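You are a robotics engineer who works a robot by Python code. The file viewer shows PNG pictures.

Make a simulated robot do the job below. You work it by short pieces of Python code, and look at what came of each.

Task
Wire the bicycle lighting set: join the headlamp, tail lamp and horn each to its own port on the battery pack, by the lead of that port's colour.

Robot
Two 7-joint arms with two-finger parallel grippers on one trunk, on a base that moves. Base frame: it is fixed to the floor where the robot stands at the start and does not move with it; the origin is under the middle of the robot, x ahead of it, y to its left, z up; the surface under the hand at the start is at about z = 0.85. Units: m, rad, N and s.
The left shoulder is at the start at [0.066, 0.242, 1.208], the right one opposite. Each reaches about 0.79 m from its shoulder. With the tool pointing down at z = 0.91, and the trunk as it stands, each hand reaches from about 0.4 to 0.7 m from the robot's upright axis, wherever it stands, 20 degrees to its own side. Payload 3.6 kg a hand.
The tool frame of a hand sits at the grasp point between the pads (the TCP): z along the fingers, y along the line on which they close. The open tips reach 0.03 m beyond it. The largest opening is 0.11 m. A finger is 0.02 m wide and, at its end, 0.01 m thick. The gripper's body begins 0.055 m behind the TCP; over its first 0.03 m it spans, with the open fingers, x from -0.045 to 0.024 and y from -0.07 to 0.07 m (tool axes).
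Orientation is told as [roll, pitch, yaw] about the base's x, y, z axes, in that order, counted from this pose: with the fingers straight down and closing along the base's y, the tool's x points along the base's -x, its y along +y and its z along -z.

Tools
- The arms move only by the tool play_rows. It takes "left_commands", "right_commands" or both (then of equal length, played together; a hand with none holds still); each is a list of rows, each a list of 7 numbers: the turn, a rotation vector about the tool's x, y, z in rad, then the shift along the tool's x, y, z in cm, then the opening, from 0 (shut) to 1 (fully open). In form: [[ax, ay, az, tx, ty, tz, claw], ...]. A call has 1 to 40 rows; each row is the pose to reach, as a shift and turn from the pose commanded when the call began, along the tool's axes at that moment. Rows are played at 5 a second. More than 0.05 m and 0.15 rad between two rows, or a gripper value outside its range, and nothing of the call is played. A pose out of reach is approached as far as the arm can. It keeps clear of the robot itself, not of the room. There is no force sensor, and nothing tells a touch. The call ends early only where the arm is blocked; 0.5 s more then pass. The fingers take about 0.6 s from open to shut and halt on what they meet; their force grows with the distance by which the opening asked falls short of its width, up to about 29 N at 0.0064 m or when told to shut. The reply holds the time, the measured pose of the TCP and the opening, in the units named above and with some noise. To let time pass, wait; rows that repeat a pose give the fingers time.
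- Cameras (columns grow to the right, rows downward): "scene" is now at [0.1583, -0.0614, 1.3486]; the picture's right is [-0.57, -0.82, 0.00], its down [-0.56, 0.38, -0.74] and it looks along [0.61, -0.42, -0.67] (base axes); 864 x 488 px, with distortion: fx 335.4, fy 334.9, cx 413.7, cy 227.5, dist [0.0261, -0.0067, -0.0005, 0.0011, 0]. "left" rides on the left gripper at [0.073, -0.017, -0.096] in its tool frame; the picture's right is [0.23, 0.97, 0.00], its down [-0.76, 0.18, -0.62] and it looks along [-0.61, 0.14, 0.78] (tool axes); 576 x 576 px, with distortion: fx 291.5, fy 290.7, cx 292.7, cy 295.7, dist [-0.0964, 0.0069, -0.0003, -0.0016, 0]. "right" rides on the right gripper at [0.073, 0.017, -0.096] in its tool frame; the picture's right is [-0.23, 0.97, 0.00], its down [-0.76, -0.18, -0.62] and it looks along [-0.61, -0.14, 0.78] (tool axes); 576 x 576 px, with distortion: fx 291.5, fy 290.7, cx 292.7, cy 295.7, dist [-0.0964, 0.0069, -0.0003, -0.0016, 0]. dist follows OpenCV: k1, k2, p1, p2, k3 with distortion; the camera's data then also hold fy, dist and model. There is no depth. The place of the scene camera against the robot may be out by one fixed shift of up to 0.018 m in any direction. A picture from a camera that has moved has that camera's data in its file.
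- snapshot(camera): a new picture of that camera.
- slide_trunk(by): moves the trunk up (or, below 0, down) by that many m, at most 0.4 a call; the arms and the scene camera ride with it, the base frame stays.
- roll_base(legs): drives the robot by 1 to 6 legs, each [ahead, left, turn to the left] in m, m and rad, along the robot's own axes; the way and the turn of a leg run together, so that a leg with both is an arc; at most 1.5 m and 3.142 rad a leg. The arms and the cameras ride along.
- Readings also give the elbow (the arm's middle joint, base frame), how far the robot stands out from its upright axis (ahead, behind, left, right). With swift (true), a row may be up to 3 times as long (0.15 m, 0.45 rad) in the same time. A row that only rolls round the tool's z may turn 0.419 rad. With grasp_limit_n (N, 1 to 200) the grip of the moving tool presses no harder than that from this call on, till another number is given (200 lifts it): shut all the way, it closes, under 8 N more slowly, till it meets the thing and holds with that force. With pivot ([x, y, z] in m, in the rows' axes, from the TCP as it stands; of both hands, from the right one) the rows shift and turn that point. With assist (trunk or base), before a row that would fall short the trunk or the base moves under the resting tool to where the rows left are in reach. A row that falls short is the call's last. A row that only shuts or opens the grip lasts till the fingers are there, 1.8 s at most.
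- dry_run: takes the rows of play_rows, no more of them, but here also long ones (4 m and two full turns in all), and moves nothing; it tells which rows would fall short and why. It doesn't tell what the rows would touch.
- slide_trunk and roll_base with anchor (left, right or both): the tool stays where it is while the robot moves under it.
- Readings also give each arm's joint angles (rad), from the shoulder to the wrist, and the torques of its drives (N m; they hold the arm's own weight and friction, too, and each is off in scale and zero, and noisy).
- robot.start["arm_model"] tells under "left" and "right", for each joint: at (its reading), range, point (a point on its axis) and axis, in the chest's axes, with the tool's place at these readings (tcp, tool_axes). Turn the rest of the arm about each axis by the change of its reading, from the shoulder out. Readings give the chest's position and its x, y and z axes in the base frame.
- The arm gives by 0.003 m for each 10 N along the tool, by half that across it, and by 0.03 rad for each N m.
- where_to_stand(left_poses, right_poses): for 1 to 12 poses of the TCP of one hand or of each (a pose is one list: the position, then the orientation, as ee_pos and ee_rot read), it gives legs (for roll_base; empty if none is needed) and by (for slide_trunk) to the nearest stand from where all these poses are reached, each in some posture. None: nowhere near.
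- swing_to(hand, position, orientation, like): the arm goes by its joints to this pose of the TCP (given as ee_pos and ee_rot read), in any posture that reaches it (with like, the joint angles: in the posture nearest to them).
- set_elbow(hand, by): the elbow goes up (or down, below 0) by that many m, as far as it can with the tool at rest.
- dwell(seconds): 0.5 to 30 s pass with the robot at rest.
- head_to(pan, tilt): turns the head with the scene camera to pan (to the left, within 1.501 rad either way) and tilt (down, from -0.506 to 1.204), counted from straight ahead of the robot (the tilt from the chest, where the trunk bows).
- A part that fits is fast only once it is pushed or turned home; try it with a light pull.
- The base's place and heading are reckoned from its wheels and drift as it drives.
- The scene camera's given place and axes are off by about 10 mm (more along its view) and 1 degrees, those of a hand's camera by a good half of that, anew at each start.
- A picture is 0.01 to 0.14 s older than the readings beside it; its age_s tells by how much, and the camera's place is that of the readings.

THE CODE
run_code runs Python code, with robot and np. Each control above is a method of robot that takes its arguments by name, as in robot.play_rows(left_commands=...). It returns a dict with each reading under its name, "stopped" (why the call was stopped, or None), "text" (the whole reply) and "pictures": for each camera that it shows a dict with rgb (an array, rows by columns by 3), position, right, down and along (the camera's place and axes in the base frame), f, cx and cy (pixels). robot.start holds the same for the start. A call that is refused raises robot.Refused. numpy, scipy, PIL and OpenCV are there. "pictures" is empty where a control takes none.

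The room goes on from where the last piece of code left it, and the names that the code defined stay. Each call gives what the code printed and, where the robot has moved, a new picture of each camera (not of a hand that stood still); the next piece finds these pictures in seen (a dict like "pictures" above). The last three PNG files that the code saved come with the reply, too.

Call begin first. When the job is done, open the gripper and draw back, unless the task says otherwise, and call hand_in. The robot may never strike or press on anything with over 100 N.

Request:
begin()

```text
The code runs in /workdir/runs/start0.
time: 0.0
left_ee_pos: [0.3477, -0.0425, 1.1518]
left_ee_rot: [0.001, 0.0, 0.002]
left_width: 0.11
left_joint angles: [2.239, 0.108, -1.663, 1.794, 2.62, -1.723, 2.152]
left_joint torques: [15.24, 4.61, 5.06, -4.01, 0.03, -0.03, -0.03]
left_elbow: [0.3325, 0.2466, 1.3674]
right_ee_pos: [0.3163, -0.4732, 1.2159]
right_ee_rot: [0.0, 0.001, 0.0]
right_width: 0.1102
right_joint angles: [0.424, 2.384, -0.288, 1.909, 2.861, -1.712, 0.557]
right_joint torques: [4.9, 8.8, 4.47, -5.74, -0.11, 0.04, 0.18]
right_elbow: [0.0302, -0.4623, 1.4273]
trunk travel left (down, up): [-0.324, 0.439]
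robot x, y, heading: [-0.0028, 0.0019, 0.001]
stands out: [0.417, 0.27, 0.308, 0.544]
chest position: [0.0471, -0.001, 1.2101]
chest axes: [[0.9918, 0.0, -0.1275], [0.0, 1.0, 0.0002], [0.1275, -0.0002, 0.9918]]
head pan, tilt: [-0.604, 0.74]
at 0 s; pictures: scene, right, left
```

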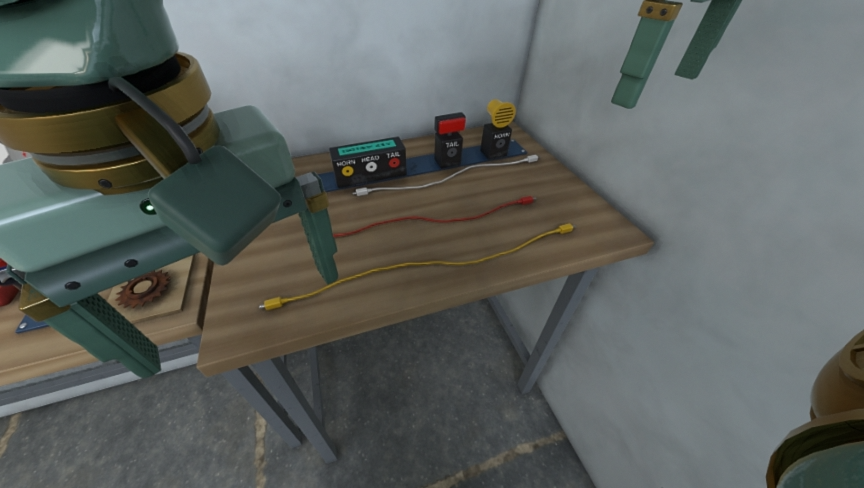

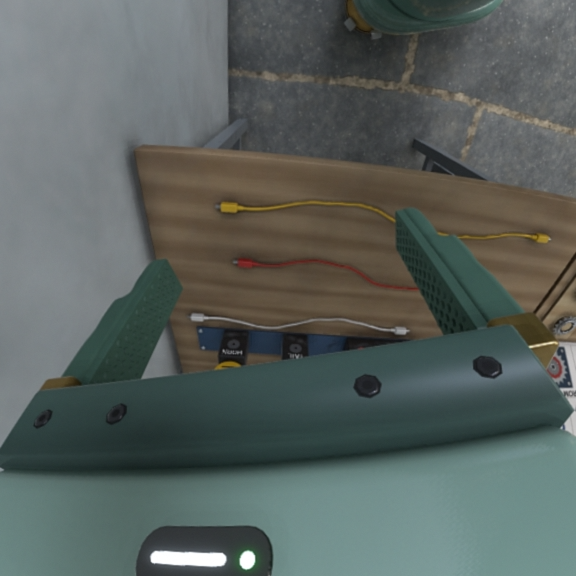

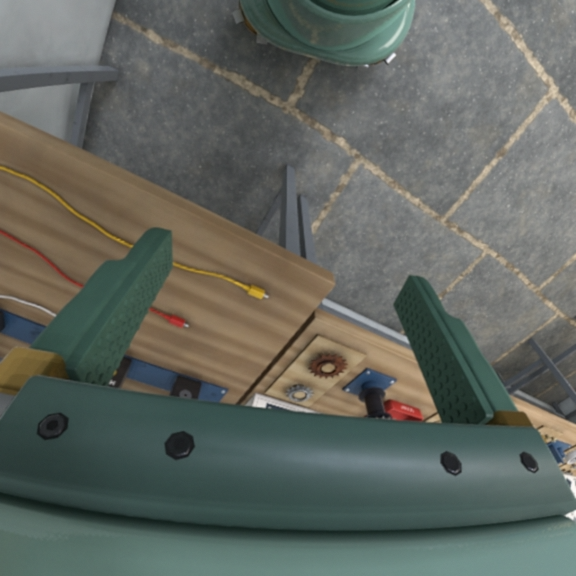

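```python
import json
s=robot.start
for k,v in s.items():
    if k=='pictures':
        for c,p in v.items():
            print(c,{a:(b if a!='rgb' else b.shape) for a,b in p.items()})
    else: print(k,v)
print([m for m in dir(robot) if not m.startswith('_')])
from PIL import Image
im=Image.fromarray(s['pictures']['scene']['rgb'])
im.crop((240,80,620,330)).resize((1520,1000),Image.LANCZOS).save('a.png')
```

```text
stopped None
text time: 0.0
left_ee_pos: [0.3477, -0.0425, 1.1518]
left_ee_rot: [0.001, 0.0, 0.002]
left_width: 0.11
left_joint angles: [2.239, 0.108, -1.663, 1.794, 2.62, -1.723, 2.152]
left_joint torques: [15.24, 4.61, 5.06, -4.01, 0.03, -0.03, -0.03]
left_elbow: [0.3325, 0.2466, 1.3674]
right_ee_pos: [0.3163, -0.4732, 1.2159]
right_ee_rot: [0.0, 0.001, 0.0]
right_width: 0.1102
right_joint angles: [0.424, 2.384, -0.288, 1.909, 2.861, -1.712, 0.557]
right_joint torques: [4.9, 8.8, 4.47, -5.74, -0.11, 0.04, 0.18]
right_elbow: [0.0302, -0.4623, 1.4273]
trunk travel left (down, up): [-0.324, 0.439]
robot x, y, heading: [-0.0028, 0.0019, 0.001]
stands out: [0.417, 0.27, 0.308, 0.544]
chest position: [0.0471, -0.001, 1.2101]
chest axes: [[0.9918, 0.0, -0.1275], [0.0, 1.0, 0.0002], [0.1275, -0.0002, 0.9918]]
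head pan, tilt: [-0.604, 0.74]
time 0.0
left_ee_pos [0.3477, -0.0425, 1.1518]
left_ee_rot [0.001, 0.0, 0.002]
left_width 0.11
left_joint angles [2.239, 0.108, -1.663, 1.794, 2.62, -1.723, 2.152]
left_joint torques [15.24, 4.61, 5.06, -4.01, 0.03, -0.03, -0.03]
left_elbow [0.3325, 0.2466, 1.3674]
right_ee_pos [0.3163, -0.4732, 1.2159]
right_ee_rot [0.0, 0.001, 0.0]
right_width 0.1102
right_joint angles [0.424, 2.384, -0.288, 1.909, 2.861, -1.712, 0.557]
right_joint torques [4.9, 8.8, 4.47, -5.74, -0.11, 0.04, 0.18]
right_elbow [0.0302, -0.4623, 1.4273]
trunk travel left (down, up) [-0.324, 0.439]
robot x, y, heading [-0.0028, 0.0019, 0.001]
stands out [0.417, 0.27, 0.308, 0.544]
chest position [0.0471, -0.001, 1.2101]
chest axes [[0.9918, 0.0, -0.1275], [0.0, 1.0, 0.0002], [0.1275, -0.0002, 0.9918]]
head pan, tilt [-0.604, 0.74]
scene {'position': array([ 0.1583, -0.0614,  1.3486]), 'right': array([-5.671e-01, -8.236e-01,  1.000e-04]), 'down': array([-0.5553,  0.3823, -0.7386]), 'along': array([ 0.6083, -0.4189, -0.6742]), 'f': 335.4, 'cx': 413.7, 'cy': 227.5, 'fy': 334.9, 'dist': array([ 0.0261, -0.0067, -0.0005,  0.0011,  0.    ]), 'model': 'radial', 'age_s': 0.027, 'rgb': (488, 864, 3)}
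right {'position': array([ 0.2435, -0.4561,  1.3108]), 'right': array([ 0.2249,  0.9743, -0.    ]), 'down': array([ 0.7615, -0.1757,  0.6239]), 'along': array([ 0.6078, -0.1403, -0.7816]), 'f': 291.5, 'cx': 292.7, 'cy': 295.7, 'fy': 290.7, 'dist': array([-0.0964,  0.0069, -0.0003, -0.0016,  0.    ]), 'model': 'radial', 'age_s': 0.026, 'rgb': (576, 576, 3)}
left {'position': array([ 0.2738, -0.0589,  1.247 ]), 'right': array([-0.2281,  0.9736,  0.0011]), 'down': array([0.7617, 0.1777, 0.623 ]), 'along': array([ 0.6065,  0.1428, -0.7821]), 'f': 291.5, 'cx': 292.7, 'cy': 295.7, 'fy': 290.7, 'dist': array([-0.0964,  0.0069, -0.0003, -0.0016,  0.    ]), 'model': 'radial', 'age_s': 0.039, 'rgb': (576, 576, 3)}
arm_model {'left': {'at': [2.23908, 0.10873, -1.66365, 1.79437, 2.62026, -1.72316, 2.15199], 'range': [[-1.15192, 2.96706], [-0.40143, 2.56563], [-2.56563, 2.56563], [0.03491, 2.51327], [-2.86234, 2.86234], [-2.86234, 2.86234], [-3.00197, 3.00197]], 'point': [[0.0195, 0.1739, 0.0002], [0.0195, 0.242, 0.0002], [0.0925, 0.2521, 0.0578], [0.267, 0.247, 0.1923], [0.2869, 0.1525, 0.1967], [0.2802, -0.0412, 0.1689], [0.2872, -0.0412, 0.1143]], 'axis': [[0.0, -1.0, 0.0002], [-0.62, 0.0002, 0.7846], [-0.78, -0.1086, -0.6163], [0.6094, 0.0919, -0.7875], [0.0343, 0.9893, 0.142], [-0.7821, 0.4747, 0.4037], [-0.1276, -0.0001, 0.9918]], 'slides': [False, False, False, False, False, False, False], 'tcp': [0.3045, -0.0412, -0.0196], 'tool_axes': [[-0.9918, -0.0009, -0.1276], [-0.0009, 1.0, 0.0], [0.1276, 0.0001, -0.9918]]}, 'right': {'at': [0.42446, 2.38412, -0.2885, 1.91026, 2.8599, -1.71287, 0.55711], 'range': [[-1.15192, 2.96706], [-0.40143, 2.56563], [-2.56563, 2.56563], [0.03491, 2.51327], [-2.86234, 2.86234], [-2.86234, 2.86234], [-3.00197, 3.00197]], 'point': [[0.0195, -0.1734,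 0.0003], [0.0195, -0.2415, 0.0003], [-0.0085, -0.3058, 0.0622], [-0.0461, -0.4618, 0.2132], [0.047, -0.4796, 0.232], [0.2427, -0.473, 0.2289], [0.2498, -0.473, 0.1744]], 'axis': [[0.0, -1.0, 0.0002], [-0.9111, -0.0001, -0.4121], [-0.2995, -0.6869, 0.6622], [-0.0122, 0.6967, 0.7172], [0.9993, 0.0338, -0.0159], [0.5184, -0.7351, -0.4369], [0.1283, -0.0005, -0.9917]], 'slides': [False, False, False, False, False, False, False], 'tcp': [0.2671, -0.4731, 0.0405], 'tool_axes': [[-0.9917, -0.0004, -0.1283], [-0.0003, 1.0, -0.0006], [0.1283, -0.0005, -0.9917]]}}
['Refused', 'start']
at 0 s; pictures: a.png
```

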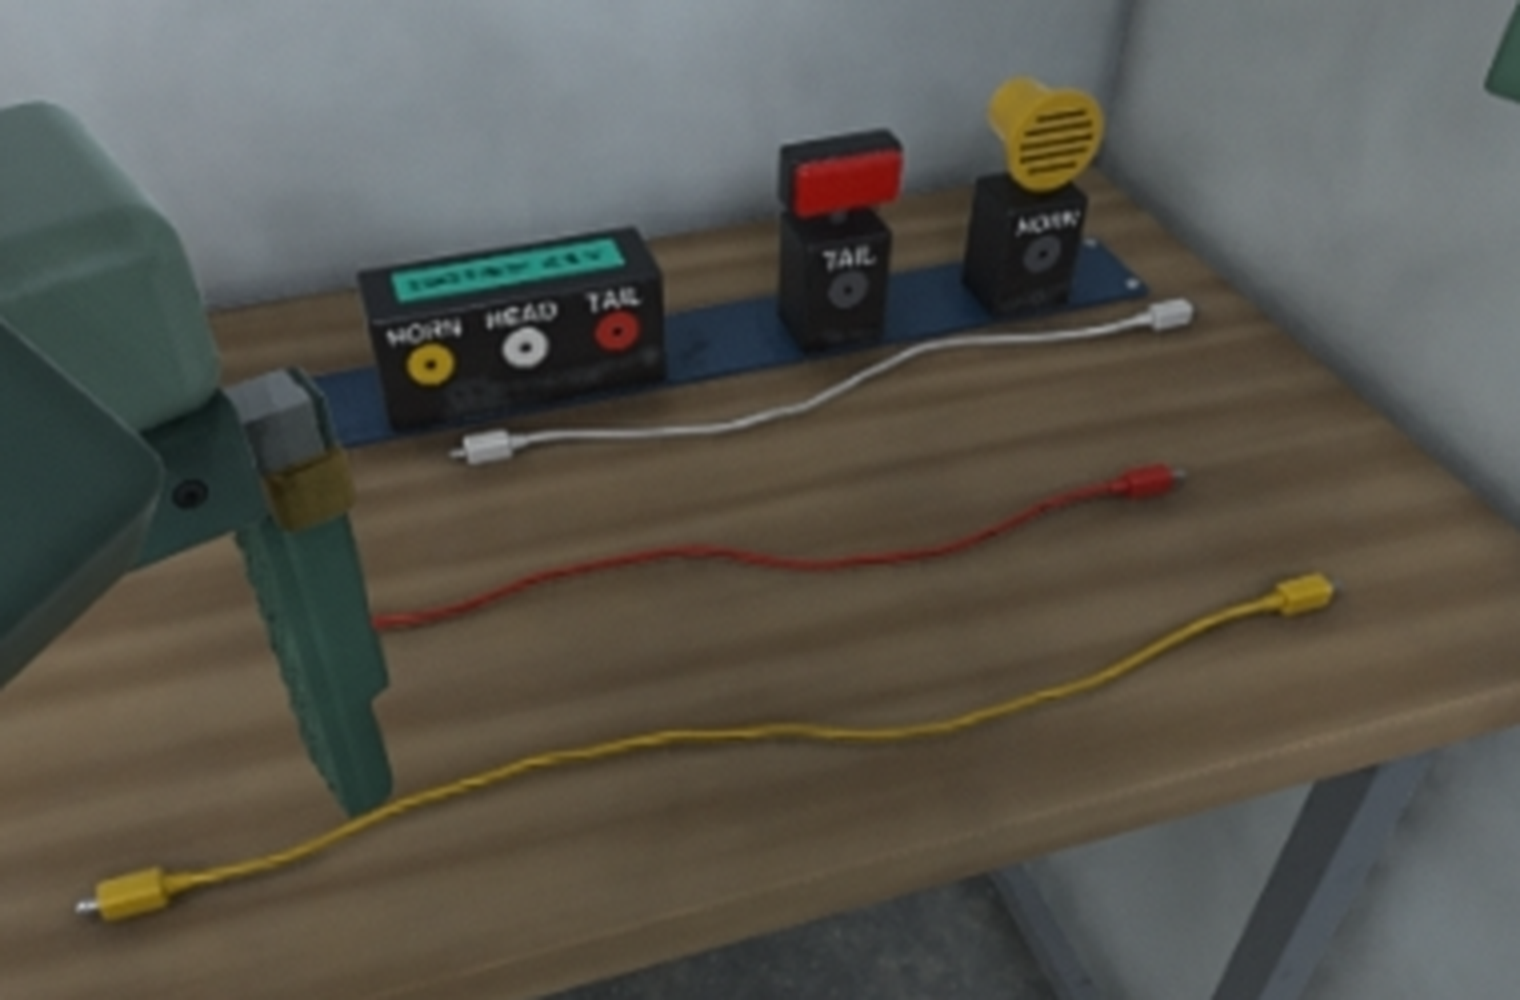

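```python
import cv2, numpy as np
from scipy.spatial.transform import Rotation as Rot
np.set_printoptions(precision=4,suppress=True,linewidth=150)
def KD(p):
    K=np.array([[p['f'],0,p['cx']],[0,p.get('fy',p['f']),p['cy']],[0,0,1.]]); return K,np.array(p['dist'],float)
def CR(p): return np.stack([p['right'],p['down'],p['along']],1)
def ray(p,u,v):
    K,D=KD(p)
    x=cv2.undistortPointsIter(np.array([[[u,v]]],float),K,D,None,None,(3,100,1e-10))[0,0]
    d=CR(p)@np.array([x[0],x[1],1]); return np.array(p['position']),d/np.linalg.norm(d)
def onz(p,u,v,z):
    o,d=ray(p,u,v); return o+d*(z-o[2])/d[2]
def proj(p,X):
    K,D=KD(p); X=np.atleast_2d(X); c=(X-p['position'])@CR(p)
    return cv2.projectPoints(c,np.zeros(3),np.zeros(3),K,D)[0][:,0].squeeze()
def tri(obs):
    A=np.zeros((3,3));b=np.zeros(3);R=[]
    for p,u,v in obs:
        o,d=ray(p,u,v);M=np.eye(3)-np.outer(d,d);A+=M;b+=M@o;R.append((M,o))
    X=np.linalg.solve(A,b)
    return X,[round(float(np.linalg.norm(M@(X-o))),4) for M,o in R]
def crop(p,box,name,sc=4):
    im=Image.fromarray(p['rgb']).crop(box); im.resize((im.width*sc,im.height*sc),Image.BICUBIC).save(name)
P0=s['pictures']
S=P0['scene'];Rr=P0['right'];L=P0['left']
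print('yellowL',tri([(S,273,303),(Rr,543,238),(L,257,292)]))
print('yellowR',tri([(S,566,229),(Rr,229,208)]))
print('redR',tri([(S,527,200),(Rr,245,264)]))
print('whiteR',tri([(S,532,159),(Rr,198,317)]))
print('whiteL',tri([(S,362,191),(Rr,400,331)]))
print('tail port',tri([(S,452,152),(Rr,295,344)]))
print('horn port',tri([(S,500,144),(Rr,234,342)]))
for n,(u,v) in dict(cornL=(198,367),cornR=(655,243),backR=(516,123),batL=(338,187),batR=(406,175)).items(): print(n,onz(S,u,v,.85))
print(onz(Rr,136,147,.85),onz(L,336,280,.85), onz(L,176,321,.857))
```

```text
yellowL (array([ 0.5725, -0.0521,  0.8619]), [0.0038, 0.0071, 0.0057])
yellowR (array([ 0.3854, -0.5832,  0.9   ]), [0.0043, 0.0043])
redR (array([ 0.4886, -0.5921,  0.8985]), [0.0076, 0.0076])
whiteR (array([ 0.5841, -0.7188,  0.9052]), [0.012, 0.012])
whiteL (array([ 0.7489, -0.3262,  0.8717]), [0.0104, 0.0104])
tail port (array([ 0.6868, -0.548 ,  0.926 ]), [0.0172, 0.0172])
horn port (array([ 0.6416, -0.6603,  0.935 ]), [0.015, 0.015])
cornL [0.5355 0.0726 0.85  ]
cornR [ 0.2853 -0.7556  0.85  ]
backR [ 0.8402 -0.9432  0.85  ]
batL [ 0.8428 -0.2995  0.85  ]
batR [ 0.7906 -0.4719  0.85  ]
[ 0.2716 -0.7024  0.85  ] [0.5324 0.0765 0.85  ] [ 0.6847 -0.186   0.857 ]
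at 0 s; pictures: none, as the robot has not moved
```

```python
R0=np.diag([-1.,1,-1])
def rpy2R(r): return Rot.from_euler('xyz',r).as_matrix()@R0
def R2rpy(R): return Rot.from_matrix(R@R0.T).as_euler('xyz')
ST=dict(s)
def upd(r):
    for k,v in r.items():
        if k!='pictures': ST[k]=v
    if r.get('stopped'): print('STOPPED',r['stopped'])
    return r
def pose(h): return np.array(ST[h+'_ee_pos']),rpy2R(ST[h+'_ee_rot'])
def snap(c):
    r=robot.snapshot(camera=c); upd(r); return r['pictures'][c]
ims=[]
for pan,tilt in [(-1.45,0.7),(1.0,0.7),(-0.3,1.15)]:
    upd(robot.head_to(pan=pan,tilt=tilt)); p=snap('scene'); ims.append(p)
for i,p in enumerate(ims): Image.fromarray(p['rgb']).save(f'v{i}.png')
r=upd(robot.head_to(pan=-0.45,tilt=0.7)); print(r['text'])
```

```text
time: 7.4
left_ee_pos: [0.3477, -0.0425, 1.1519]
left_ee_rot: [0.001, 0.0, 0.002]
left_width: 0.11
left_joint angles: [2.239, 0.108, -1.663, 1.794, 2.62, -1.723, 2.152]
left_joint torques: [15.35, 4.12, 4.96, -3.97, 0.02, 0.03, -0.08]
left_elbow: [0.3325, 0.2466, 1.3674]
right_ee_pos: [0.3163, -0.4732, 1.2159]
right_ee_rot: [0.0, 0.001, 0.0]
right_width: 0.1102
right_joint angles: [0.424, 2.384, -0.288, 1.909, 2.861, -1.712, 0.557]
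right_joint torques: [4.96, 8.75, 4.54, -5.77, -0.12, 0.03, 0.21]
right_elbow: [0.0302, -0.4623, 1.4273]
trunk travel left (down, up): [-0.324, 0.439]
robot x, y, heading: [-0.0028, 0.0019, 0.001]
stands out: [0.417, 0.27, 0.308, 0.544]
chest position: [0.0471, -0.001, 1.2101]
chest axes: [[0.9918, 0.0, -0.1275], [0.0, 1.0, 0.0002], [0.1275, -0.0002, 0.9918]]
head pan, tilt: [-0.45, 0.702]
at 7 s; pictures: scene, v0.png, v1.png, v2.png
```

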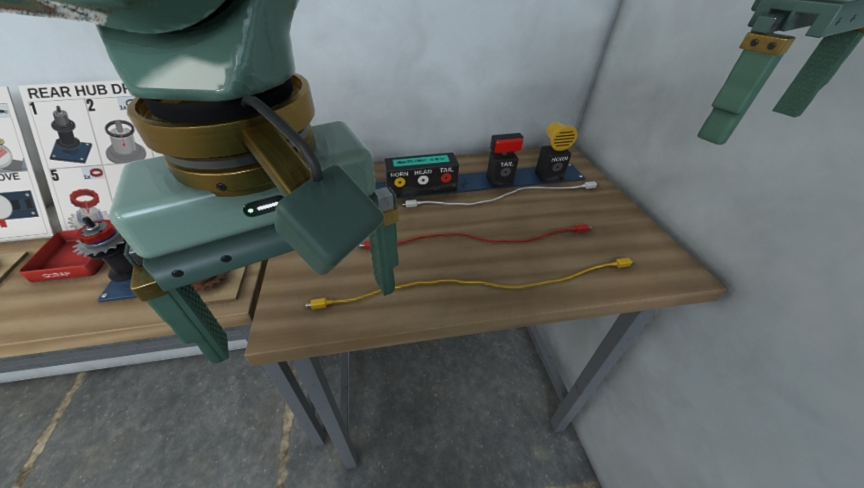

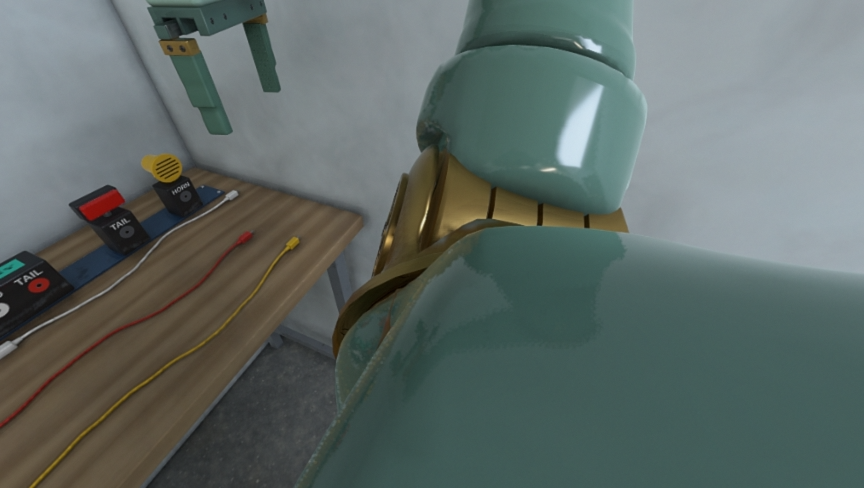

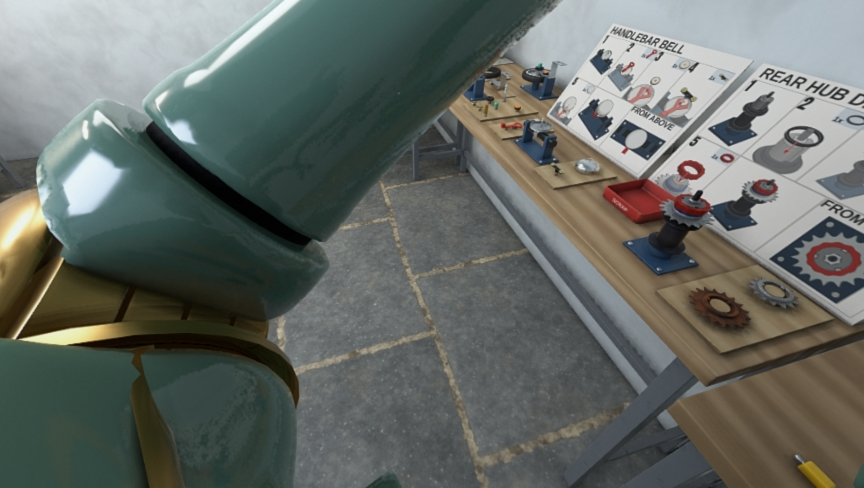

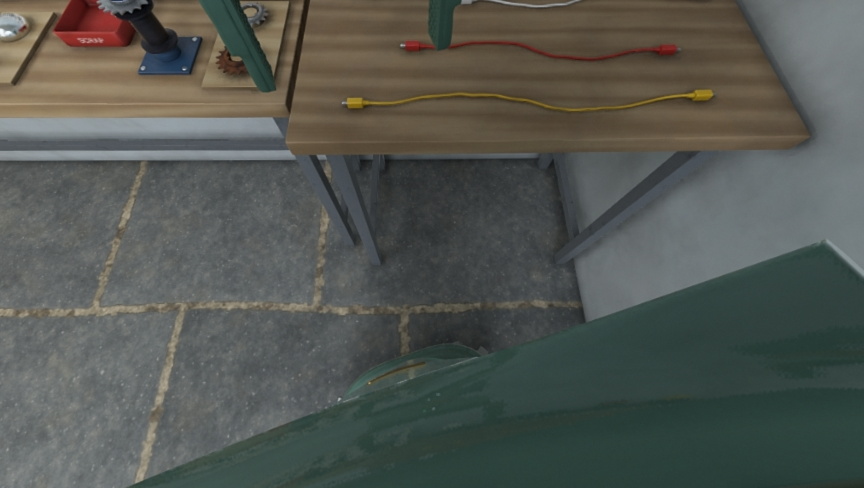

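```python
OPEN={'left':1.0,'right':1.0}
def mkrows(h,wps,v=0.03,w=0.12,op=None,ref=None):
    p0,Ra=pose(h) if ref is None else ref
    rows=[];pc,Rc=p0,Ra
    o=OPEN[h] if op is None else op
    for (p,R) in wps:
        p=np.array(p,float); R=Rc if R is None else R
        rv=Rot.from_matrix(Rc.T@R).as_rotvec()
        n=max(1,int(np.ceil(max(np.linalg.norm(p-pc)/v,np.linalg.norm(rv)/w))))
        for i in range(1,n+1):
            t=i/n; pi=pc+(p-pc)*t; Ri=Rc@Rot.from_rotvec(rv*t).as_matrix()
            rows.append([*Rot.from_matrix(Ra.T@Ri).as_rotvec(),*(100*Ra.T@(pi-p0)),o])
        pc,Rc=p,R
    return [[float(x) for x in r] for r in rows]
def play(h,rows,**kw):
    r=upd(robot.play_rows(**{h+'_commands':rows},**kw)); OPEN[h]=rows[-1][6]; return r
def go(h,p,R=None,v=0.03,w=0.12,op=None,via=(),quiet=False,**kw):
    rows=mkrows(h,list(via)+[(p,R)],v,w,op)
    assert len(rows)<=40,len(rows)
    r=play(h,rows,**kw)
    pp,RR=pose(h)
    if not quiet: print(h,'at',pp,'err mm',((pp-np.array(p))*1000).round(1),'rot err',None if R is None else round(np.linalg.norm(Rot.from_matrix(RR.T@R).as_rotvec()),4),'w',ST[h+'_width'],'elbow',ST[h+'_elbow'])
    return r
def dry(h,wps,**kw):
    rows=mkrows(h,wps,0.2,0.5); r=robot.dry_run(**{h+'_commands':rows}); print(r['text']); return r
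r=go('right',[0.36,-0.30,1.17],rpy2R([0,0,0])) if False else None
r=go('left',[0.38,0.25,1.15],rpy2R([0,0,0]))
r=go('right',[0.38,-0.33,1.17],rpy2R([0,0,0]))
print(r['text']); print(r['pictures'].keys())
```

```text
left at [0.3788 0.253  1.149 ] err mm [-1.2  3.  -1. ] rot err 0.001 w 0.11 elbow [0.2251, 0.4941, 1.3053]
right at [ 0.3809 -0.3297  1.1714] err mm [0.9 0.3 1.4] rot err 0.0036 w 0.1102 elbow [0.1289, -0.4683, 1.4151]
time: 11.6
left_ee_pos: [0.3789, 0.2532, 1.149]
left_ee_rot: [0.001, 0.0, 0.0]
left_width: 0.11
left_joint angles: [2.271, 1.03, -1.778, 2.142, 2.651, -2.037, 1.78]
left_joint torques: [12.26, -3.59, 5.26, -2.38, -0.05, 0.1, -0.09]
left_elbow: [0.2237, 0.4938, 1.3035]
right_ee_pos: [0.3809, -0.3297, 1.1714]
right_ee_rot: [-0.002, 0.003, 0.0]
right_width: 0.1102
right_joint angles: [-0.054, 2.307, 0.326, 2.054, 2.721, -1.574, 1.051]
right_joint torques: [9.17, 6.28, 4.07, -5.07, -0.18, 0.11, 0.17]
right_elbow: [0.1289, -0.4683, 1.4151]
right joints allow a turn about the tool's z of: [2.269, -4.887]
trunk travel left (down, up): [-0.324, 0.439]
robot x, y, heading: [-0.0028, 0.0019, 0.001]
stands out: [0.439, 0.27, 0.561, 0.545]
chest position: [0.0459, 0.0005, 1.2112]
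chest axes: [[0.9919, -0.0001, -0.127], [0.0001, 1.0, 0.0001], [0.127, -0.0001, 0.9919]]
head pan, tilt: [-0.45, 0.7]
dict_keys([])
at 12 s; pictures: scene, right, left
```

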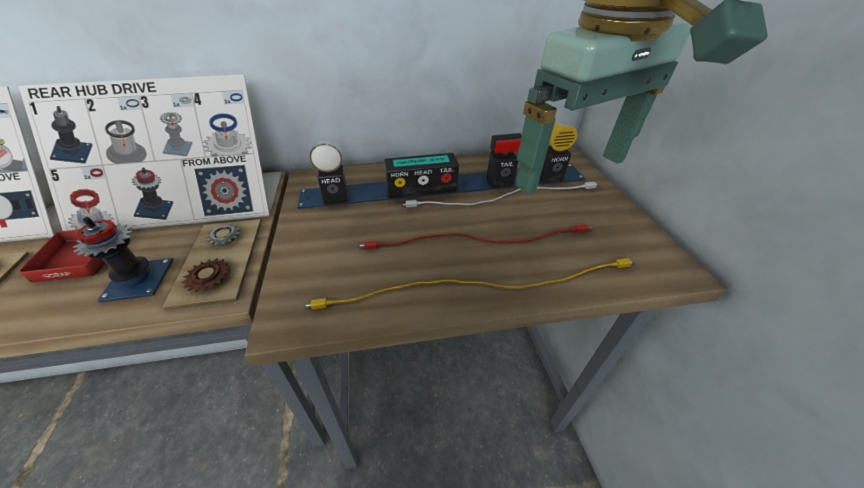

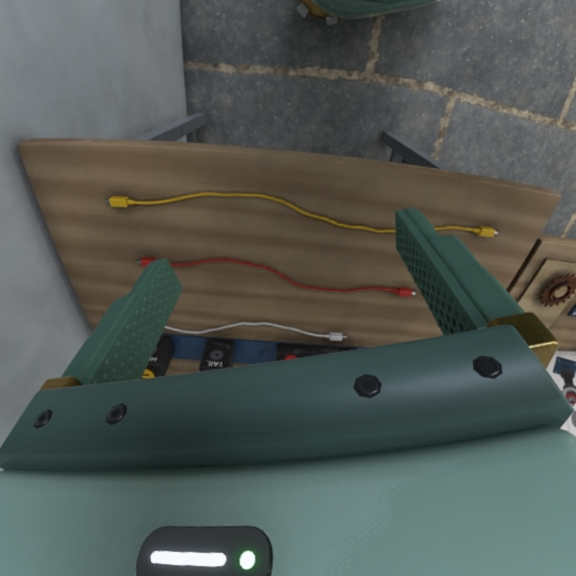

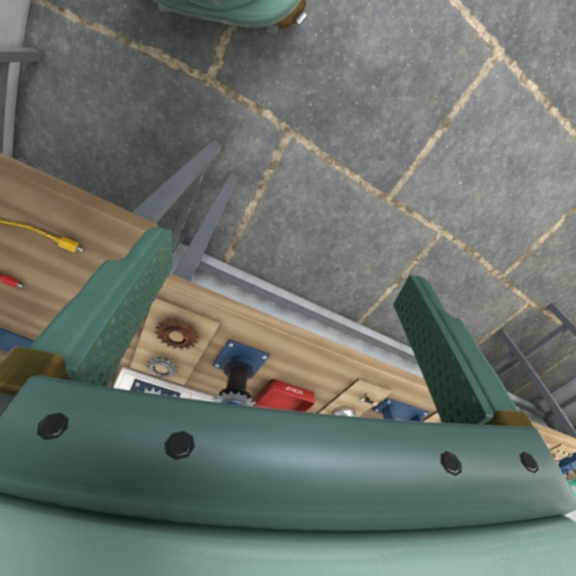

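```python
P1=dict(seen); S1,R1,L1=P1['scene'],P1['right'],P1['left']
print('cornR',tri([(Rr,136,147),(R1,18,142)]), onz(R1,18,142,.85),onz(S1,727,291,.85))
print('cornL',tri([(L,336,280),(R1,561,196)]), onz(R1,561,196,.85),onz(S1,245,355,.85))
print('yR',tri([(Rr,229,208),(R1,119,202)]), onz(S1,625,263,.857))
print('yL',tri([(Rr,543,238),(R1,487,233),(L,257,292),(L1,68,244)]), onz(S1,319,303,.857))
print('wL',tri([(Rr,400,331),(R1,337,337)]), onz(S1,411,203,.857))
print('wall floor',onz(Rr,229,10,0),onz(Rr,229,110,0),onz(R1,181,10,0),onz(R1,187,110,0))
for n,(u,v) in dict(rL=(371,244),rR=(581,229),wR=(590,185),plL=(298,208),plR=(587,179),batL=(391,197),batR=(457,191),backR=(575,148)).items(): print(n,onz(S1,u,v,.853))
```

```text
cornR (array([ 0.2708, -0.699 ,  0.8561]), [0.0005, 0.0005]) [ 0.2699 -0.7044  0.85  ] [ 0.2843 -0.7543  0.85  ]
cornL (array([0.5373, 0.0797, 0.8382]), [0.0024, 0.0024]) [0.5284 0.0673 0.85  ] [0.5383 0.0721 0.85  ]
yR (array([ 0.3919, -0.5945,  0.8634]), [0.0013, 0.0013]) [ 0.4119 -0.6396  0.857 ]
yL (array([ 0.5716, -0.0529,  0.8621]), [0.0065, 0.0064, 0.0066, 0.0076]) [ 0.5818 -0.0578  0.857 ]
wL (array([ 0.7545, -0.3241,  0.8519]), [0.0006, 0.0006]) [ 0.787  -0.3398  0.857 ]
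wall floor [-0.0132 -0.6195  0.    ] [ 0.295  -0.7239  0.    ] [ 0.0076 -0.6299  0.    ] [ 0.3094 -0.7319  0.    ]
rL [ 0.6925 -0.1979  0.853 ]
rR [ 0.531  -0.6479  0.853 ]
wR [ 0.6554 -0.8115  0.853 ]
plL [ 0.8947 -0.0807  0.853 ]
plR [ 0.681  -0.8281  0.853 ]
batL [ 0.8384 -0.3068  0.853 ]
batR [ 0.7876 -0.4752  0.853 ]
backR [ 0.8324 -0.9391  0.853 ]
at 12 s; pictures: none, as the robot has not moved
```

```python
PSI=-0.323
def T2B(a,l,z): 
    c,sn=np.cos(PSI),np.sin(PSI); return np.array([c*a-sn*l,sn*a+c*l,z])
def B2T(p):
    c,sn=np.cos(PSI),np.sin(PSI); return np.array([c*p[0]+sn*p[1],-sn*p[0]+c*p[1],p[2]])
def TR(phi_deg,th_deg): return rpy2R([0,-np.radians(th_deg),PSI+np.radians(phi_deg)])
def PP(a,l,z,phi,th): return [*map(float,T2B(a,l,z)),*map(float,R2rpy(TR(phi,th)))]
rp=[PP(.82,-.50,.88,-90,35),PP(.69,-.43,.88,-90,35),PP(.56,-.43,.88,-90,35),PP(.83,-.45,.92,0,35),PP(.83,-.33,.92,0,35),PP(.83,-.12,.92,0,35)]
lp=[PP(.82,-.08,.88,90,35),PP(.69,.02,.88,90,35),PP(.56,.12,.88,90,35),PP(.83,.14,.92,0,35),PP(.83,-.06,.92,0,35),PP(.83,-.18,.92,0,35)]
print(robot.where_to_stand(right_poses=rp)['text'])
print(robot.where_to_stand(left_poses=lp)['text'])
print(robot.where_to_stand(right_poses=lp)['text'])
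```

```text
legs: [[0.3, -0.075, 0.0]]
by: 0.0
legs: [[0.225, -0.375, 0.0], [0.0, 0.0, -0.262]]
by: 0.0
legs: [[0.15, 0.0, 0.0]]
by: -0.2
at 12 s; pictures: scene
```

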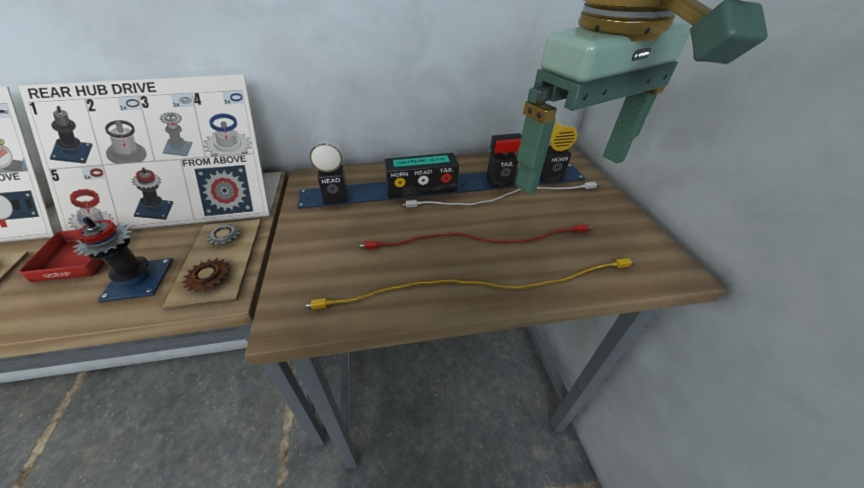

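```python
from scipy.optimize import least_squares
AM=s['arm_model']
def fk(h,q):
    m=AM[h];R=np.eye(3);t=np.zeros(3);pts=[]
    for i in range(7):
        p=np.array(m['point'][i]);a=np.array(m['axis'][i]);a=a/np.linalg.norm(a)
        pts.append(R@p+t)
        Ri=Rot.from_rotvec(a*(q[i]-m['at'][i])).as_matrix()
        t=t+R@(p-Ri@p);R=R@Ri
    return R@np.array(m['tcp'])+t,R@np.array(m['tool_axes']).T,np.array(pts)
def chest(): return np.array(ST['chest position']),np.array(ST['chest axes']).T
for h in('left','right'):
    p,R,pts=fk(h,ST[h+'_joint angles']);c,C=chest();print(c+C@p,R2rpy(C@R),c+C@pts[3],ST[h+'_elbow'])
    print(np.linalg.norm(pts[3]-pts[1]),np.linalg.norm(pts[5]-pts[3]),np.linalg.norm(p-pts[5]))
rng=np.random.default_rng(0)
def ik(h,p,R,c,C,q0=None,n=1):
    lo,hi=np.array(AM[h]['range']).T;out=[]
    pc=C.T@(p-c);Rc=C.T@R
    for k in range(n):
        q=np.clip(q0,lo+.03,hi-.03) if (q0 is not None and k==0) else rng.uniform(lo+.1,hi-.1)
        qs=q.copy()
        def f(q):
            pp,RR,_=fk(h,q);return np.r_[(pp-pc)*3,Rot.from_matrix(RR.T@Rc).as_rotvec(),0.003*(q-qs)]
        r=least_squares(f,q,bounds=(lo+.02,hi-.02),max_nfev=40)
        e=np.linalg.norm(r.fun[:6])
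        out.append((e,r.x,c+C@fk(h,r.x)[2][3]))
    return out
def standchest(a,l,hd,dz):
    c,C=np.array([0.0487,-0.0014,1.2112]),np.array([[0.9919,0,-0.127],[0,1,0],[0.127,0,0.9919]]).T
    Z=Rot.from_euler('z',PSI+hd).as_matrix()
    return T2B(a,l,dz)+Z@c,Z@C
import time;t0=time.time()
for st in [(0.2,0.02,0,-0.1),(0.2,0.02,0,-0.2)]:
    c,C=standchest(*st);print(st)
    for h in('right','left'):
        for pp in rp+lp:
            e,q,el=ik(h,np.array(pp[:3]),rpy2R(pp[3:]),c,C,np.array(ST[h+'_joint angles']))[0]
            print(' ',h,B2T(pp[:3]),round(pp[5]-PSI,2),'e%.3f'%e,q.round(2),B2T(el).round(2))
print(time.time()-t0)
```

```text
[0.3782 0.2529 1.1505] [ 0.0007 -0.0008 -0.0006] [0.2241 0.4952 1.3043] [0.2237, 0.4938, 1.3035]
0.3133432824900564 0.28944952315911643 0.19005983468543058
[ 0.3797 -0.3289  1.1724] [-0.0039  0.0019 -0.0001] [ 0.1313 -0.4659  1.4169] [0.1289, -0.4683, 1.4151]
0.31330427010755046 0.2894432328828641 0.18997349704144478
(0.2, 0.02, 0, -0.1)
  right [ 0.82 -0.5   0.88] -1.57 e0.078 [-1.13  2.55  0.53  1.    2.06 -1.37  2.31] [ 0.53 -0.39  1.17]
  right [ 0.69 -0.43  0.88] -1.57 e0.000 [-0.82  2.55  0.28  1.7   1.96 -1.31  2.79] [ 0.5  -0.39  1.24]
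  right [ 0.56 -0.43  0.88] -1.57 e0.046 [-0.52  2.55 -0.06  2.2   1.73 -1.11  2.98] [ 0.45 -0.4   1.3 ]
  right [ 0.83 -0.45  0.92] -0.0 e0.000 [-0.89  2.26  0.48  1.33  2.12 -0.55  0.36] [ 0.46 -0.46  1.2 ]
  right [ 0.83 -0.33  0.92] -0.0 e0.000 [-0.86  2.44  0.5   1.57  1.68 -0.56  1.03] [ 0.49 -0.41  1.22]
  right [ 0.83 -0.12  0.92] -0.0 e0.126 [-1.13  2.55  1.07  1.73  1.44 -1.08  1.63] [ 0.53 -0.38  1.18]
  right [ 0.82 -0.08  0.88] 1.57 e0.228 [-1.13  2.55  0.9   1.47  2.77 -0.85 -1.01] [ 0.53 -0.38  1.18]
  right [0.69 0.02 0.88] 1.57 e0.197 [-1.13  2.55  1.    1.89  2.24 -0.61 -0.48] [ 0.53 -0.38  1.18]
  right [0.56 0.12 0.88] 1.57 e0.360 [-1.13  2.55  1.09  2.27  1.64 -0.55  0.24] [ 0.53 -0.38  1.18]
  right [0.83 0.14 0.92] -0.0 e0.729 [-1.13  2.55  1.22  1.95  1.37 -1.07  1.8 ] [ 0.53 -0.38  1.18]
  right [ 0.83 -0.06  0.92] -0.0 e0.255 [-1.13  2.55  1.11  1.8   1.42 -1.11  1.69] [ 0.53 -0.38  1.18]
  right [ 0.83 -0.18  0.92] -0.0 e0.007 [-1.13  2.55  1.01  1.63  1.47 -1.03  1.52] [ 0.53 -0.38  1.18]
  left [ 0.82 -0.5   0.88] -1.57 e0.803 [ 1.5  -0.38 -1.57  0.8   1.81 -0.78 -0.24] [0.54 0.12 1.06]
  left [ 0.69 -0.43  0.88] -1.57 e0.479 [ 1.47 -0.38 -1.57  0.96  1.71 -0.88 -0.02] [0.54 0.12 1.05]
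  left [ 0.56 -0.43  0.88] -1.57 e0.411 [ 1.39 -0.38 -1.57  1.23  1.47 -0.96  0.32] [0.53 0.12 1.02]
  left [ 0.83 -0.45  0.92] -0.0 e0.808 [ 1.58 -0.38 -1.57  0.96  1.18 -1.26  1.76] [0.54 0.12 1.08]
  left [ 0.83 -0.33  0.92] -0.0 e0.506 [ 1.6  -0.38 -1.57  0.9   1.25 -1.36  1.74] [0.55 0.12 1.08]
  left [ 0.83 -0.12  0.92] -0.0 e0.015 [ 1.63 -0.38 -1.58  0.65  1.39 -1.46  1.56] [0.55 0.12 1.09]
  left [ 0.82 -0.08  0.88] 1.57 e0.361 [ 1.69 -0.38 -1.96  0.49  2.19 -2.    2.98] [0.55 0.12 1.1 ]
  left [0.69 0.02 0.88] 1.57 e0.161 [ 2.11 -0.38 -2.55  1.1   2.82 -1.65  2.98] [0.54 0.13 1.2 ]
  left [0.56 0.12 0.88] 1.57 e0.149 [ 2.63 -0.38 -2.55  1.98  2.84 -1.09  2.98] [0.46 0.13 1.32]
  left [0.83 0.14 0.92] -0.0 e0.000 [ 1.79  0.46 -1.8   1.55  1.44 -1.33  1.63] [0.56 0.37 1.13]
  left [ 0.83 -0.06  0.92] -0.0 e0.000 [ 1.83 -0.18 -1.95  0.99  1.66 -1.29  1.69] [0.57 0.18 1.14]
  left [ 0.83 -0.18  0.92] -0.0 e0.148 [ 1.62 -0.38 -1.57  0.75  1.34 -1.45  1.64] [0.55 0.12 1.09]
(0.2, 0.02, 0, -0.2)
  right [ 0.82 -0.5   0.88] -1.57 e0.005 [-1.13  2.55  0.84  0.79  2.07 -1.73  2.25] [ 0.53 -0.38  1.07]
  right [ 0.69 -0.43  0.88] -1.57 e0.000 [-0.57  2.55  0.26  1.73  2.16 -1.48  2.67] [ 0.46 -0.39  1.19]
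  right [ 0.56 -0.43  0.88] -1.57 e0.000 [-0.19  2.55 -0.06  2.26  2.   -1.31  2.83] [ 0.38 -0.4   1.24]
  right [ 0.83 -0.45  0.92] -0.0 e0.000 [-0.69  2.26  0.5   1.31  2.26 -0.82  0.37] [ 0.44 -0.45  1.13]
  right [ 0.83 -0.33  0.92] -0.0 e0.000 [-0.64  2.45  0.49  1.55  2.05 -0.73  0.82] [ 0.46 -0.41  1.17]
  right [ 0.83 -0.12  0.92] -0.0 e0.075 [-1.13  2.55  1.34  1.66  1.66 -1.39  1.54] [ 0.53 -0.37  1.09]
  right [ 0.82 -0.08  0.88] 1.57 e0.153 [-1.13  2.55  1.15  1.36  2.72 -1.15 -0.77] [ 0.53 -0.38  1.08]
  right [0.69 0.02 0.88] 1.57 e0.113 [-1.13  2.55  1.26  1.83  2.33 -0.92 -0.3 ] [ 0.53 -0.38  1.08]
  right [0.56 0.12 0.88] 1.57 e0.281 [-1.13  2.55  1.36  2.24  1.91 -0.79  0.26] [ 0.53 -0.37  1.09]
  right [0.83 0.14 0.92] -0.0 e0.688 [-1.13  2.55  1.4   1.92  1.52 -1.23  1.74] [ 0.53 -0.37  1.09]
  right [ 0.83 -0.06  0.92] -0.0 e0.207 [-1.13  2.55  1.36  1.75  1.62 -1.37  1.62] [ 0.53 -0.37  1.09]
  right [ 0.83 -0.18  0.92] -0.0 e0.000 [-0.95  2.55  1.06  1.6   1.76 -1.17  1.39] [ 0.51 -0.38  1.13]
  left [ 0.82 -0.5   0.88] -1.57 e0.790 [ 1.69 -0.38 -1.57  0.81  1.98 -0.84 -0.2 ] [0.55 0.12 1.01]
  left [ 0.69 -0.43  0.88] -1.57 e0.470 [ 1.71 -0.38 -1.57  0.98  1.94 -0.93  0.02] [0.55 0.12 1.01]
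  left [ 0.56 -0.43  0.88] -1.57 e0.409 [ 1.72 -0.38 -1.57  1.26  1.77 -0.94  0.35] [0.55 0.12 1.02]
  left [ 0.83 -0.45  0.92] -0.0 e0.808 [ 1.8  -0.38 -1.57  0.97  1.4  -1.3   1.75] [0.55 0.12 1.04]
  left [ 0.83 -0.33  0.92] -0.0 e0.507 [ 1.82 -0.38 -1.57  0.9   1.48 -1.42  1.72] [0.54 0.12 1.04]
  left [ 0.83 -0.12  0.92] -0.0 e0.021 [ 1.84 -0.38 -1.58  0.64  1.64 -1.58  1.54] [0.54 0.12 1.05]
  left [ 0.82 -0.08  0.88] 1.57 e0.364 [ 1.94 -0.38 -2.14  0.56  2.55 -2.07  2.98] [0.54 0.12 1.06]
  left [0.69 0.02 0.88] 1.57 e0.173 [ 2.35 -0.36 -2.51  1.26  2.84 -1.64  2.98] [0.51 0.13 1.16]
  left [0.56 0.12 0.88] 1.57 e0.092 [ 2.79 -0.29 -2.53  2.02  2.84 -1.2   2.98] [0.43 0.15 1.26]
  left [0.83 0.14 0.92] -0.0 e0.000 [ 1.96  0.46 -1.73  1.53  1.68 -1.48  1.57] [0.55 0.37 1.08]
  left [ 0.83 -0.06  0.92] -0.0 e0.000 [ 2.   -0.17 -1.87  0.96  1.86 -1.43  1.61] [0.56 0.18 1.09]
  left [ 0.83 -0.18  0.92] -0.0 e0.152 [ 1.84 -0.38 -1.57  0.74  1.59 -1.55  1.63] [0.54 0.12 1.05]
4.812281131744385
at 12 s; pictures: none, as the robot has not moved
```

```python
def margin(h,q):
    lo,hi=np.array(AM[h]['range']).T; return float(np.min(np.minimum(q-lo,hi-q)))
t0=time.time()
c,C=standchest(0.22,0.03,0,-0.1)
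for h,ps in (('right',[rp[0],rp[2],rp[3],lp[0],lp[2],lp[4]]),('left',[lp[0],lp[2]])):
    for pp in ps:
        sol=[x for x in ik(h,np.array(pp[:3]),rpy2R(pp[3:]),c,C,None,14) if x[0]<0.004]
        sol.sort(key=lambda x:-margin(h,x[1]))
        print(h,B2T(pp[:3]),round(pp[5]-PSI,2),len(sol))
        for e,q,el in sol[:5]: print('    ',q.round(2),B2T(el).round(2),round(margin(h,q),2))
print(time.time()-t0)
```

```text
right [ 0.82 -0.5   0.88] -1.57 9
     [ 1.13  0.51 -0.35  0.9   0.73 -2.18  2.12] [ 0.54 -0.36  0.98] 0.69
     [ 1.53  0.75 -1.5   0.9   1.51 -1.9   2.37] [ 0.53 -0.4   1.07] 0.64
     [ 1.39 -0.08  1.18  0.9   1.14  1.48 -2.68] [ 0.59 -0.22  1.03] 0.32
     [ 1.41 -0.09  1.23  0.9  -1.2  -1.45  1.3 ] [ 0.59 -0.21  1.03] 0.32
     [ 1.69 -0.09  1.88  0.9  -1.99 -1.1   1.31] [ 0.6  -0.21  1.1 ] 0.31
right [ 0.56 -0.43  0.88] -1.57 6
     [ 0.5   1.34 -0.54  2.29  2.03 -2.74 -2.82] [ 0.34 -0.51  1.04] 0.13
     [ 2.31 -0.28  2.52  2.29  2.48  0.09  2.03] [ 0.55 -0.14  1.26] 0.04
     [ 0.42 -0.04  0.44  2.29  1.04  2.84  2.42] [ 0.4  -0.21  0.82] 0.02
     [ 0.65 -0.38  0.72  2.29 -0.35 -2.1   1.  ] [ 0.45 -0.11  0.86] 0.02
     [ 2.32 -0.26  2.54  2.29  2.84  0.08  1.67] [ 0.55 -0.15  1.27] 0.02
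right [ 0.83 -0.45  0.92] -0.0 8
     [ 1.15  1.1  -0.87  1.41  1.54 -1.32  0.6 ] [ 0.44 -0.48  1.04] 1.1
     [ 1.42  1.16 -1.29  1.41  1.62 -1.16  0.6 ] [ 0.43 -0.49  1.08] 1.1
     [ 1.53  1.17 -1.45  1.41  1.64 -1.1   0.59] [ 0.43 -0.49  1.09] 1.1
     [ 0.87  0.43  0.28  1.41  1.06 -2.04  0.37] [ 0.5  -0.35  0.92] 0.82
     [ 1.86 -0.13  1.92  1.41  1.61  1.34  1.31] [ 0.6  -0.2   1.15] 0.27
right [ 0.82 -0.08  0.88] 1.57 8
     [ 1.36  0.46 -1.18  1.13 -1.89  1.56  1.66] [ 0.57 -0.33  1.02] 0.87
     [ 1.75  0.47 -1.94  1.13 -1.09  1.14  1.62] [ 0.58 -0.33  1.11] 0.62
     [ 1.04  0.1  -0.26  1.13  1.73 -2.27 -0.33] [ 0.55 -0.24  0.94] 0.5
     [ 1.58  0.5  -1.6   1.14  2.42 -1.31 -0.72] [ 0.57 -0.34  1.07] 0.45
     [ 1.07 -0.29  0.41  1.13  1.3  -2.72 -0.37] [ 0.55 -0.14  0.95] 0.12
right [0.56 0.12 0.88] 1.57 7
     [ 0.74  0.06 -0.92  2.06  1.56 -2.09  0.51] [ 0.48 -0.21  0.86] 0.45
     [ 0.69  0.02 -0.88  2.06  1.56 -2.16  0.51] [ 0.47 -0.2   0.86] 0.42
     [ 1.1   0.25 -1.25  2.06 -2.55  1.6   2.72] [ 0.55 -0.26  0.94] 0.29
     [ 0.34 -0.38 -0.57  2.06  2.2   2.83  1.13] [ 0.37 -0.08  0.84] 0.02
     [ 1.38  0.3  -1.52  2.06 -2.32  1.26  2.98] [ 0.58 -0.28  1.02] 0.02
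right [ 0.83 -0.06  0.92] -0.0 8
     [ 1.3   0.35 -1.12  1.6   1.26 -1.89  1.63] [ 0.57 -0.3   1.  ] 0.76
     [ 1.25  0.33 -1.05  1.6   1.23 -1.94  1.61] [ 0.57 -0.29  0.99] 0.73
     [ 1.98  0.34 -2.07  1.6  -2.28  1.18 -2.01] [ 0.58 -0.29  1.18] 0.49
     [ 2.05  0.3  -2.17  1.6  -2.2   1.09 -1.94] [ 0.58 -0.28  1.2 ] 0.4
     [ 0.85 -0.18 -0.31  1.6   0.64 -2.19  1.07] [ 0.51 -0.15  0.9 ] 0.23
left [ 0.82 -0.08  0.88] 1.57 0
left [0.56 0.12 0.88] 1.57 2
     [ 1.99  0.04 -2.08  1.96 -1.96  1.96 -0.43] [0.59 0.26 1.19] 0.44
     [ 1.59  0.17 -1.72  1.96 -2.84  2.83 -1.  ] [0.6  0.3  1.07] 0.02
13.004083395004272
at 12 s; pictures: none, as the robot has not moved
```

```python
def base(): 
    x,y,hd=ST['robot x, y, heading']; return x,y,hd
def roll_to(a,l,hd=0.0,**kw):
    x,y,h0=base(); t=T2B(a,l,0); d=t[:2]-[x,y]
    dh=PSI+hd-h0; legs=[]
    if abs(dh)>0.01: legs.append([0,0,float(dh)]); h0=h0+dh
    legs.append([float(np.cos(h0)*d[0]+np.sin(h0)*d[1]),float(-np.sin(h0)*d[0]+np.cos(h0)*d[1]),0])
    r=upd(robot.roll_base(legs=legs,**kw)); x,y,h=base(); print('base T',B2T([x,y,0]),h-PSI,ST['stands out']); return r
t=T2B(0.03,0.13,0)
r=upd(robot.roll_base(legs=[[float(t[0]),float(t[1]),0],[0,0,PSI]]))
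x,y,h=base(); print(B2T([x,y,0]),h-PSI)
upd(robot.head_to(pan=-0.25,tilt=0.7))
print(r['text'])
c,C=chest()
for e,q,el in ik('right',T2B(0.48,-0.15,1.13),TR(0,20),c,C,np.array([1.6,0.8,-1.5,2.0,2.,-1.8,1.3]),1): print(e,q,B2T(el))
```

```text
[0.0298 0.1286 0.    ] -0.01100000000000001
time: 14.1
left_ee_pos: [0.5114, 0.2283, 1.1499]
left_ee_rot: [-0.002, 0.0, -0.331]
left_width: 0.11
left_joint angles: [2.271, 1.03, -1.778, 2.142, 2.651, -2.037, 1.782]
left_joint torques: [12.62, -3.73, 5.31, -2.54, 0.0, 0.03, -0.11]
left_elbow: [0.4433, 0.5091, 1.3061]
right_ee_pos: [0.3219, -0.3224, 1.1711]
right_ee_rot: [-0.001, -0.001, -0.333]
right_width: 0.1102
right_joint angles: [-0.052, 2.304, 0.325, 2.054, 2.721, -1.573, 1.049]
right_joint torques: [8.25, 6.87, 4.35, -5.62, -0.1, -0.02, 0.21]
right_elbow: [0.0407, -0.3701, 1.4151]
trunk travel left (down, up): [-0.324, 0.439]
robot x, y, heading: [0.0691, 0.1125, -0.334]
stands out: [0.439, 0.314, 0.562, 0.546]
chest position: [0.1131, 0.0996, 1.2101]
chest axes: [[0.9375, -0.324, -0.1272], [0.3266, 0.9451, -0.0002], [0.1203, -0.0413, 0.9919]]
head pan, tilt: [-0.45, 0.7]
1.0264029290425625e-05 [ 1.8877  1.1102 -1.4384  2.1405  2.1421 -1.9485  1.6515] [ 0.2513 -0.3795  1.2429]
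at 15 s; pictures: scene, right, left
```

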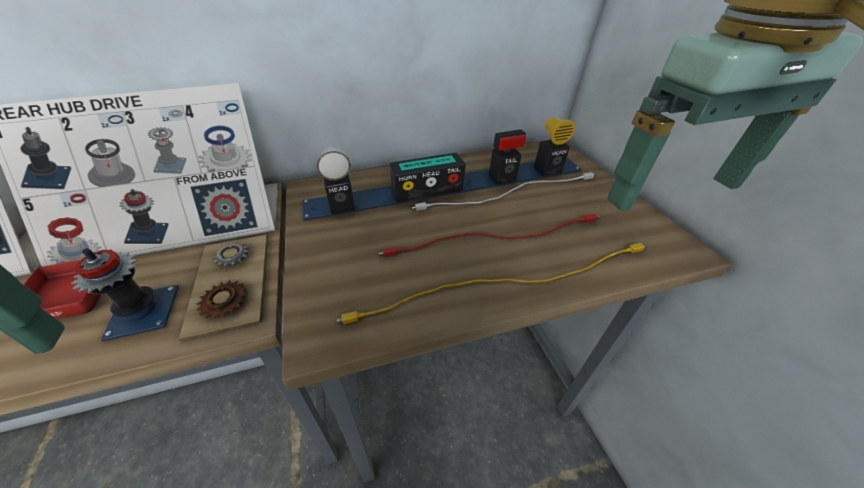

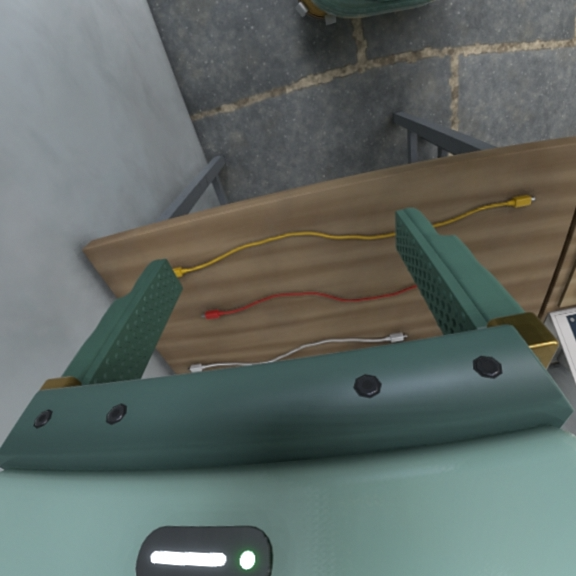

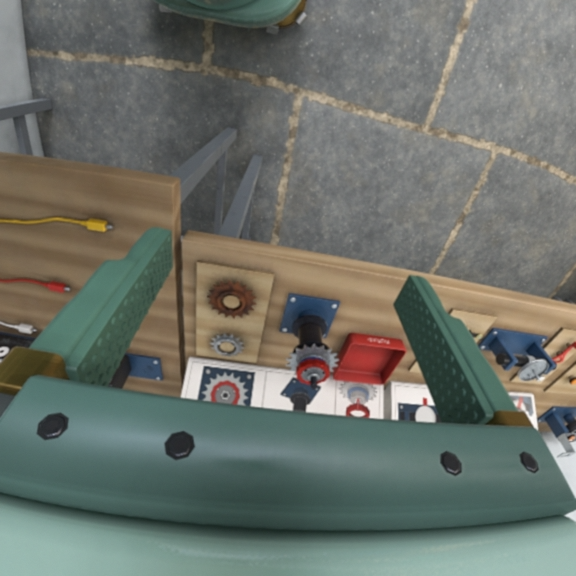

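```python
q0=np.array(ST['right_joint angles']);q1=q.copy()
for t in np.linspace(0,1,7):
    p,R,pts=fk('right',q0+(q1-q0)*t);print(B2T(c+C@p).round(2),B2T(c+C@pts[3]).round(2),B2T(c+C@pts[5]).round(2))
r=upd(robot.swing_to(hand='right',position=[float(x) for x in T2B(0.48,-0.15,1.13)],orientation=[float(x) for x in R2rpy(TR(0,20))],like=[float(x) for x in q1]))
print(r['text'])
```

```text
[ 0.41 -0.2   1.17] [ 0.16 -0.34  1.42] [ 0.41 -0.2   1.36]
[ 0.39 -0.27  1.17] [ 0.1  -0.38  1.37] [ 0.37 -0.28  1.36]
[ 0.38 -0.3   1.14] [ 0.07 -0.41  1.31] [ 0.35 -0.32  1.33]
[ 0.39 -0.29  1.11] [ 0.09 -0.42  1.24] [ 0.36 -0.33  1.3 ]
[ 0.42 -0.24  1.1 ] [ 0.14 -0.42  1.21] [ 0.38 -0.29  1.28]
[ 0.45 -0.19  1.1 ] [ 0.2  -0.41  1.21] [ 0.41 -0.22  1.29]
[ 0.48 -0.15  1.13] [ 0.25 -0.38  1.24] [ 0.42 -0.15  1.31]
time: 19.6
left_ee_pos: [0.511, 0.2285, 1.15]
left_ee_rot: [-0.002, 0.0, -0.331]
left_width: 0.11
left_joint angles: [2.257, 1.031, -1.778, 2.143, 2.637, -2.028, 1.777]
left_joint torques: [13.19, -4.2, 5.45, -2.44, -0.03, -0.01, -0.05]
left_elbow: [0.4445, 0.5084, 1.3056]
right_ee_pos: [0.4069, -0.2955, 1.1304]
right_ee_rot: [-0.001, -0.352, -0.325]
right_width: 0.1102
right_joint angles: [1.848, 1.11, -1.407, 2.149, 2.129, -1.958, 1.665]
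right_joint torques: [11.93, -1.12, 6.29, -2.54, -0.37, -0.02, 0.19]
right_elbow: [0.1174, -0.4392, 1.2414]
trunk travel left (down, up): [-0.324, 0.439]
robot x, y, heading: [0.0692, 0.1124, -0.332]
stands out: [0.474, 0.314, 0.562, 0.575]
chest position: [0.1114, 0.0992, 1.2147]
chest axes: [[0.9382, -0.3232, -0.124], [0.3257, 0.9455, 0.0], [0.1172, -0.0404, 0.9923]]
head pan, tilt: [-0.25, 0.7]
at 20 s; pictures: scene, right
```

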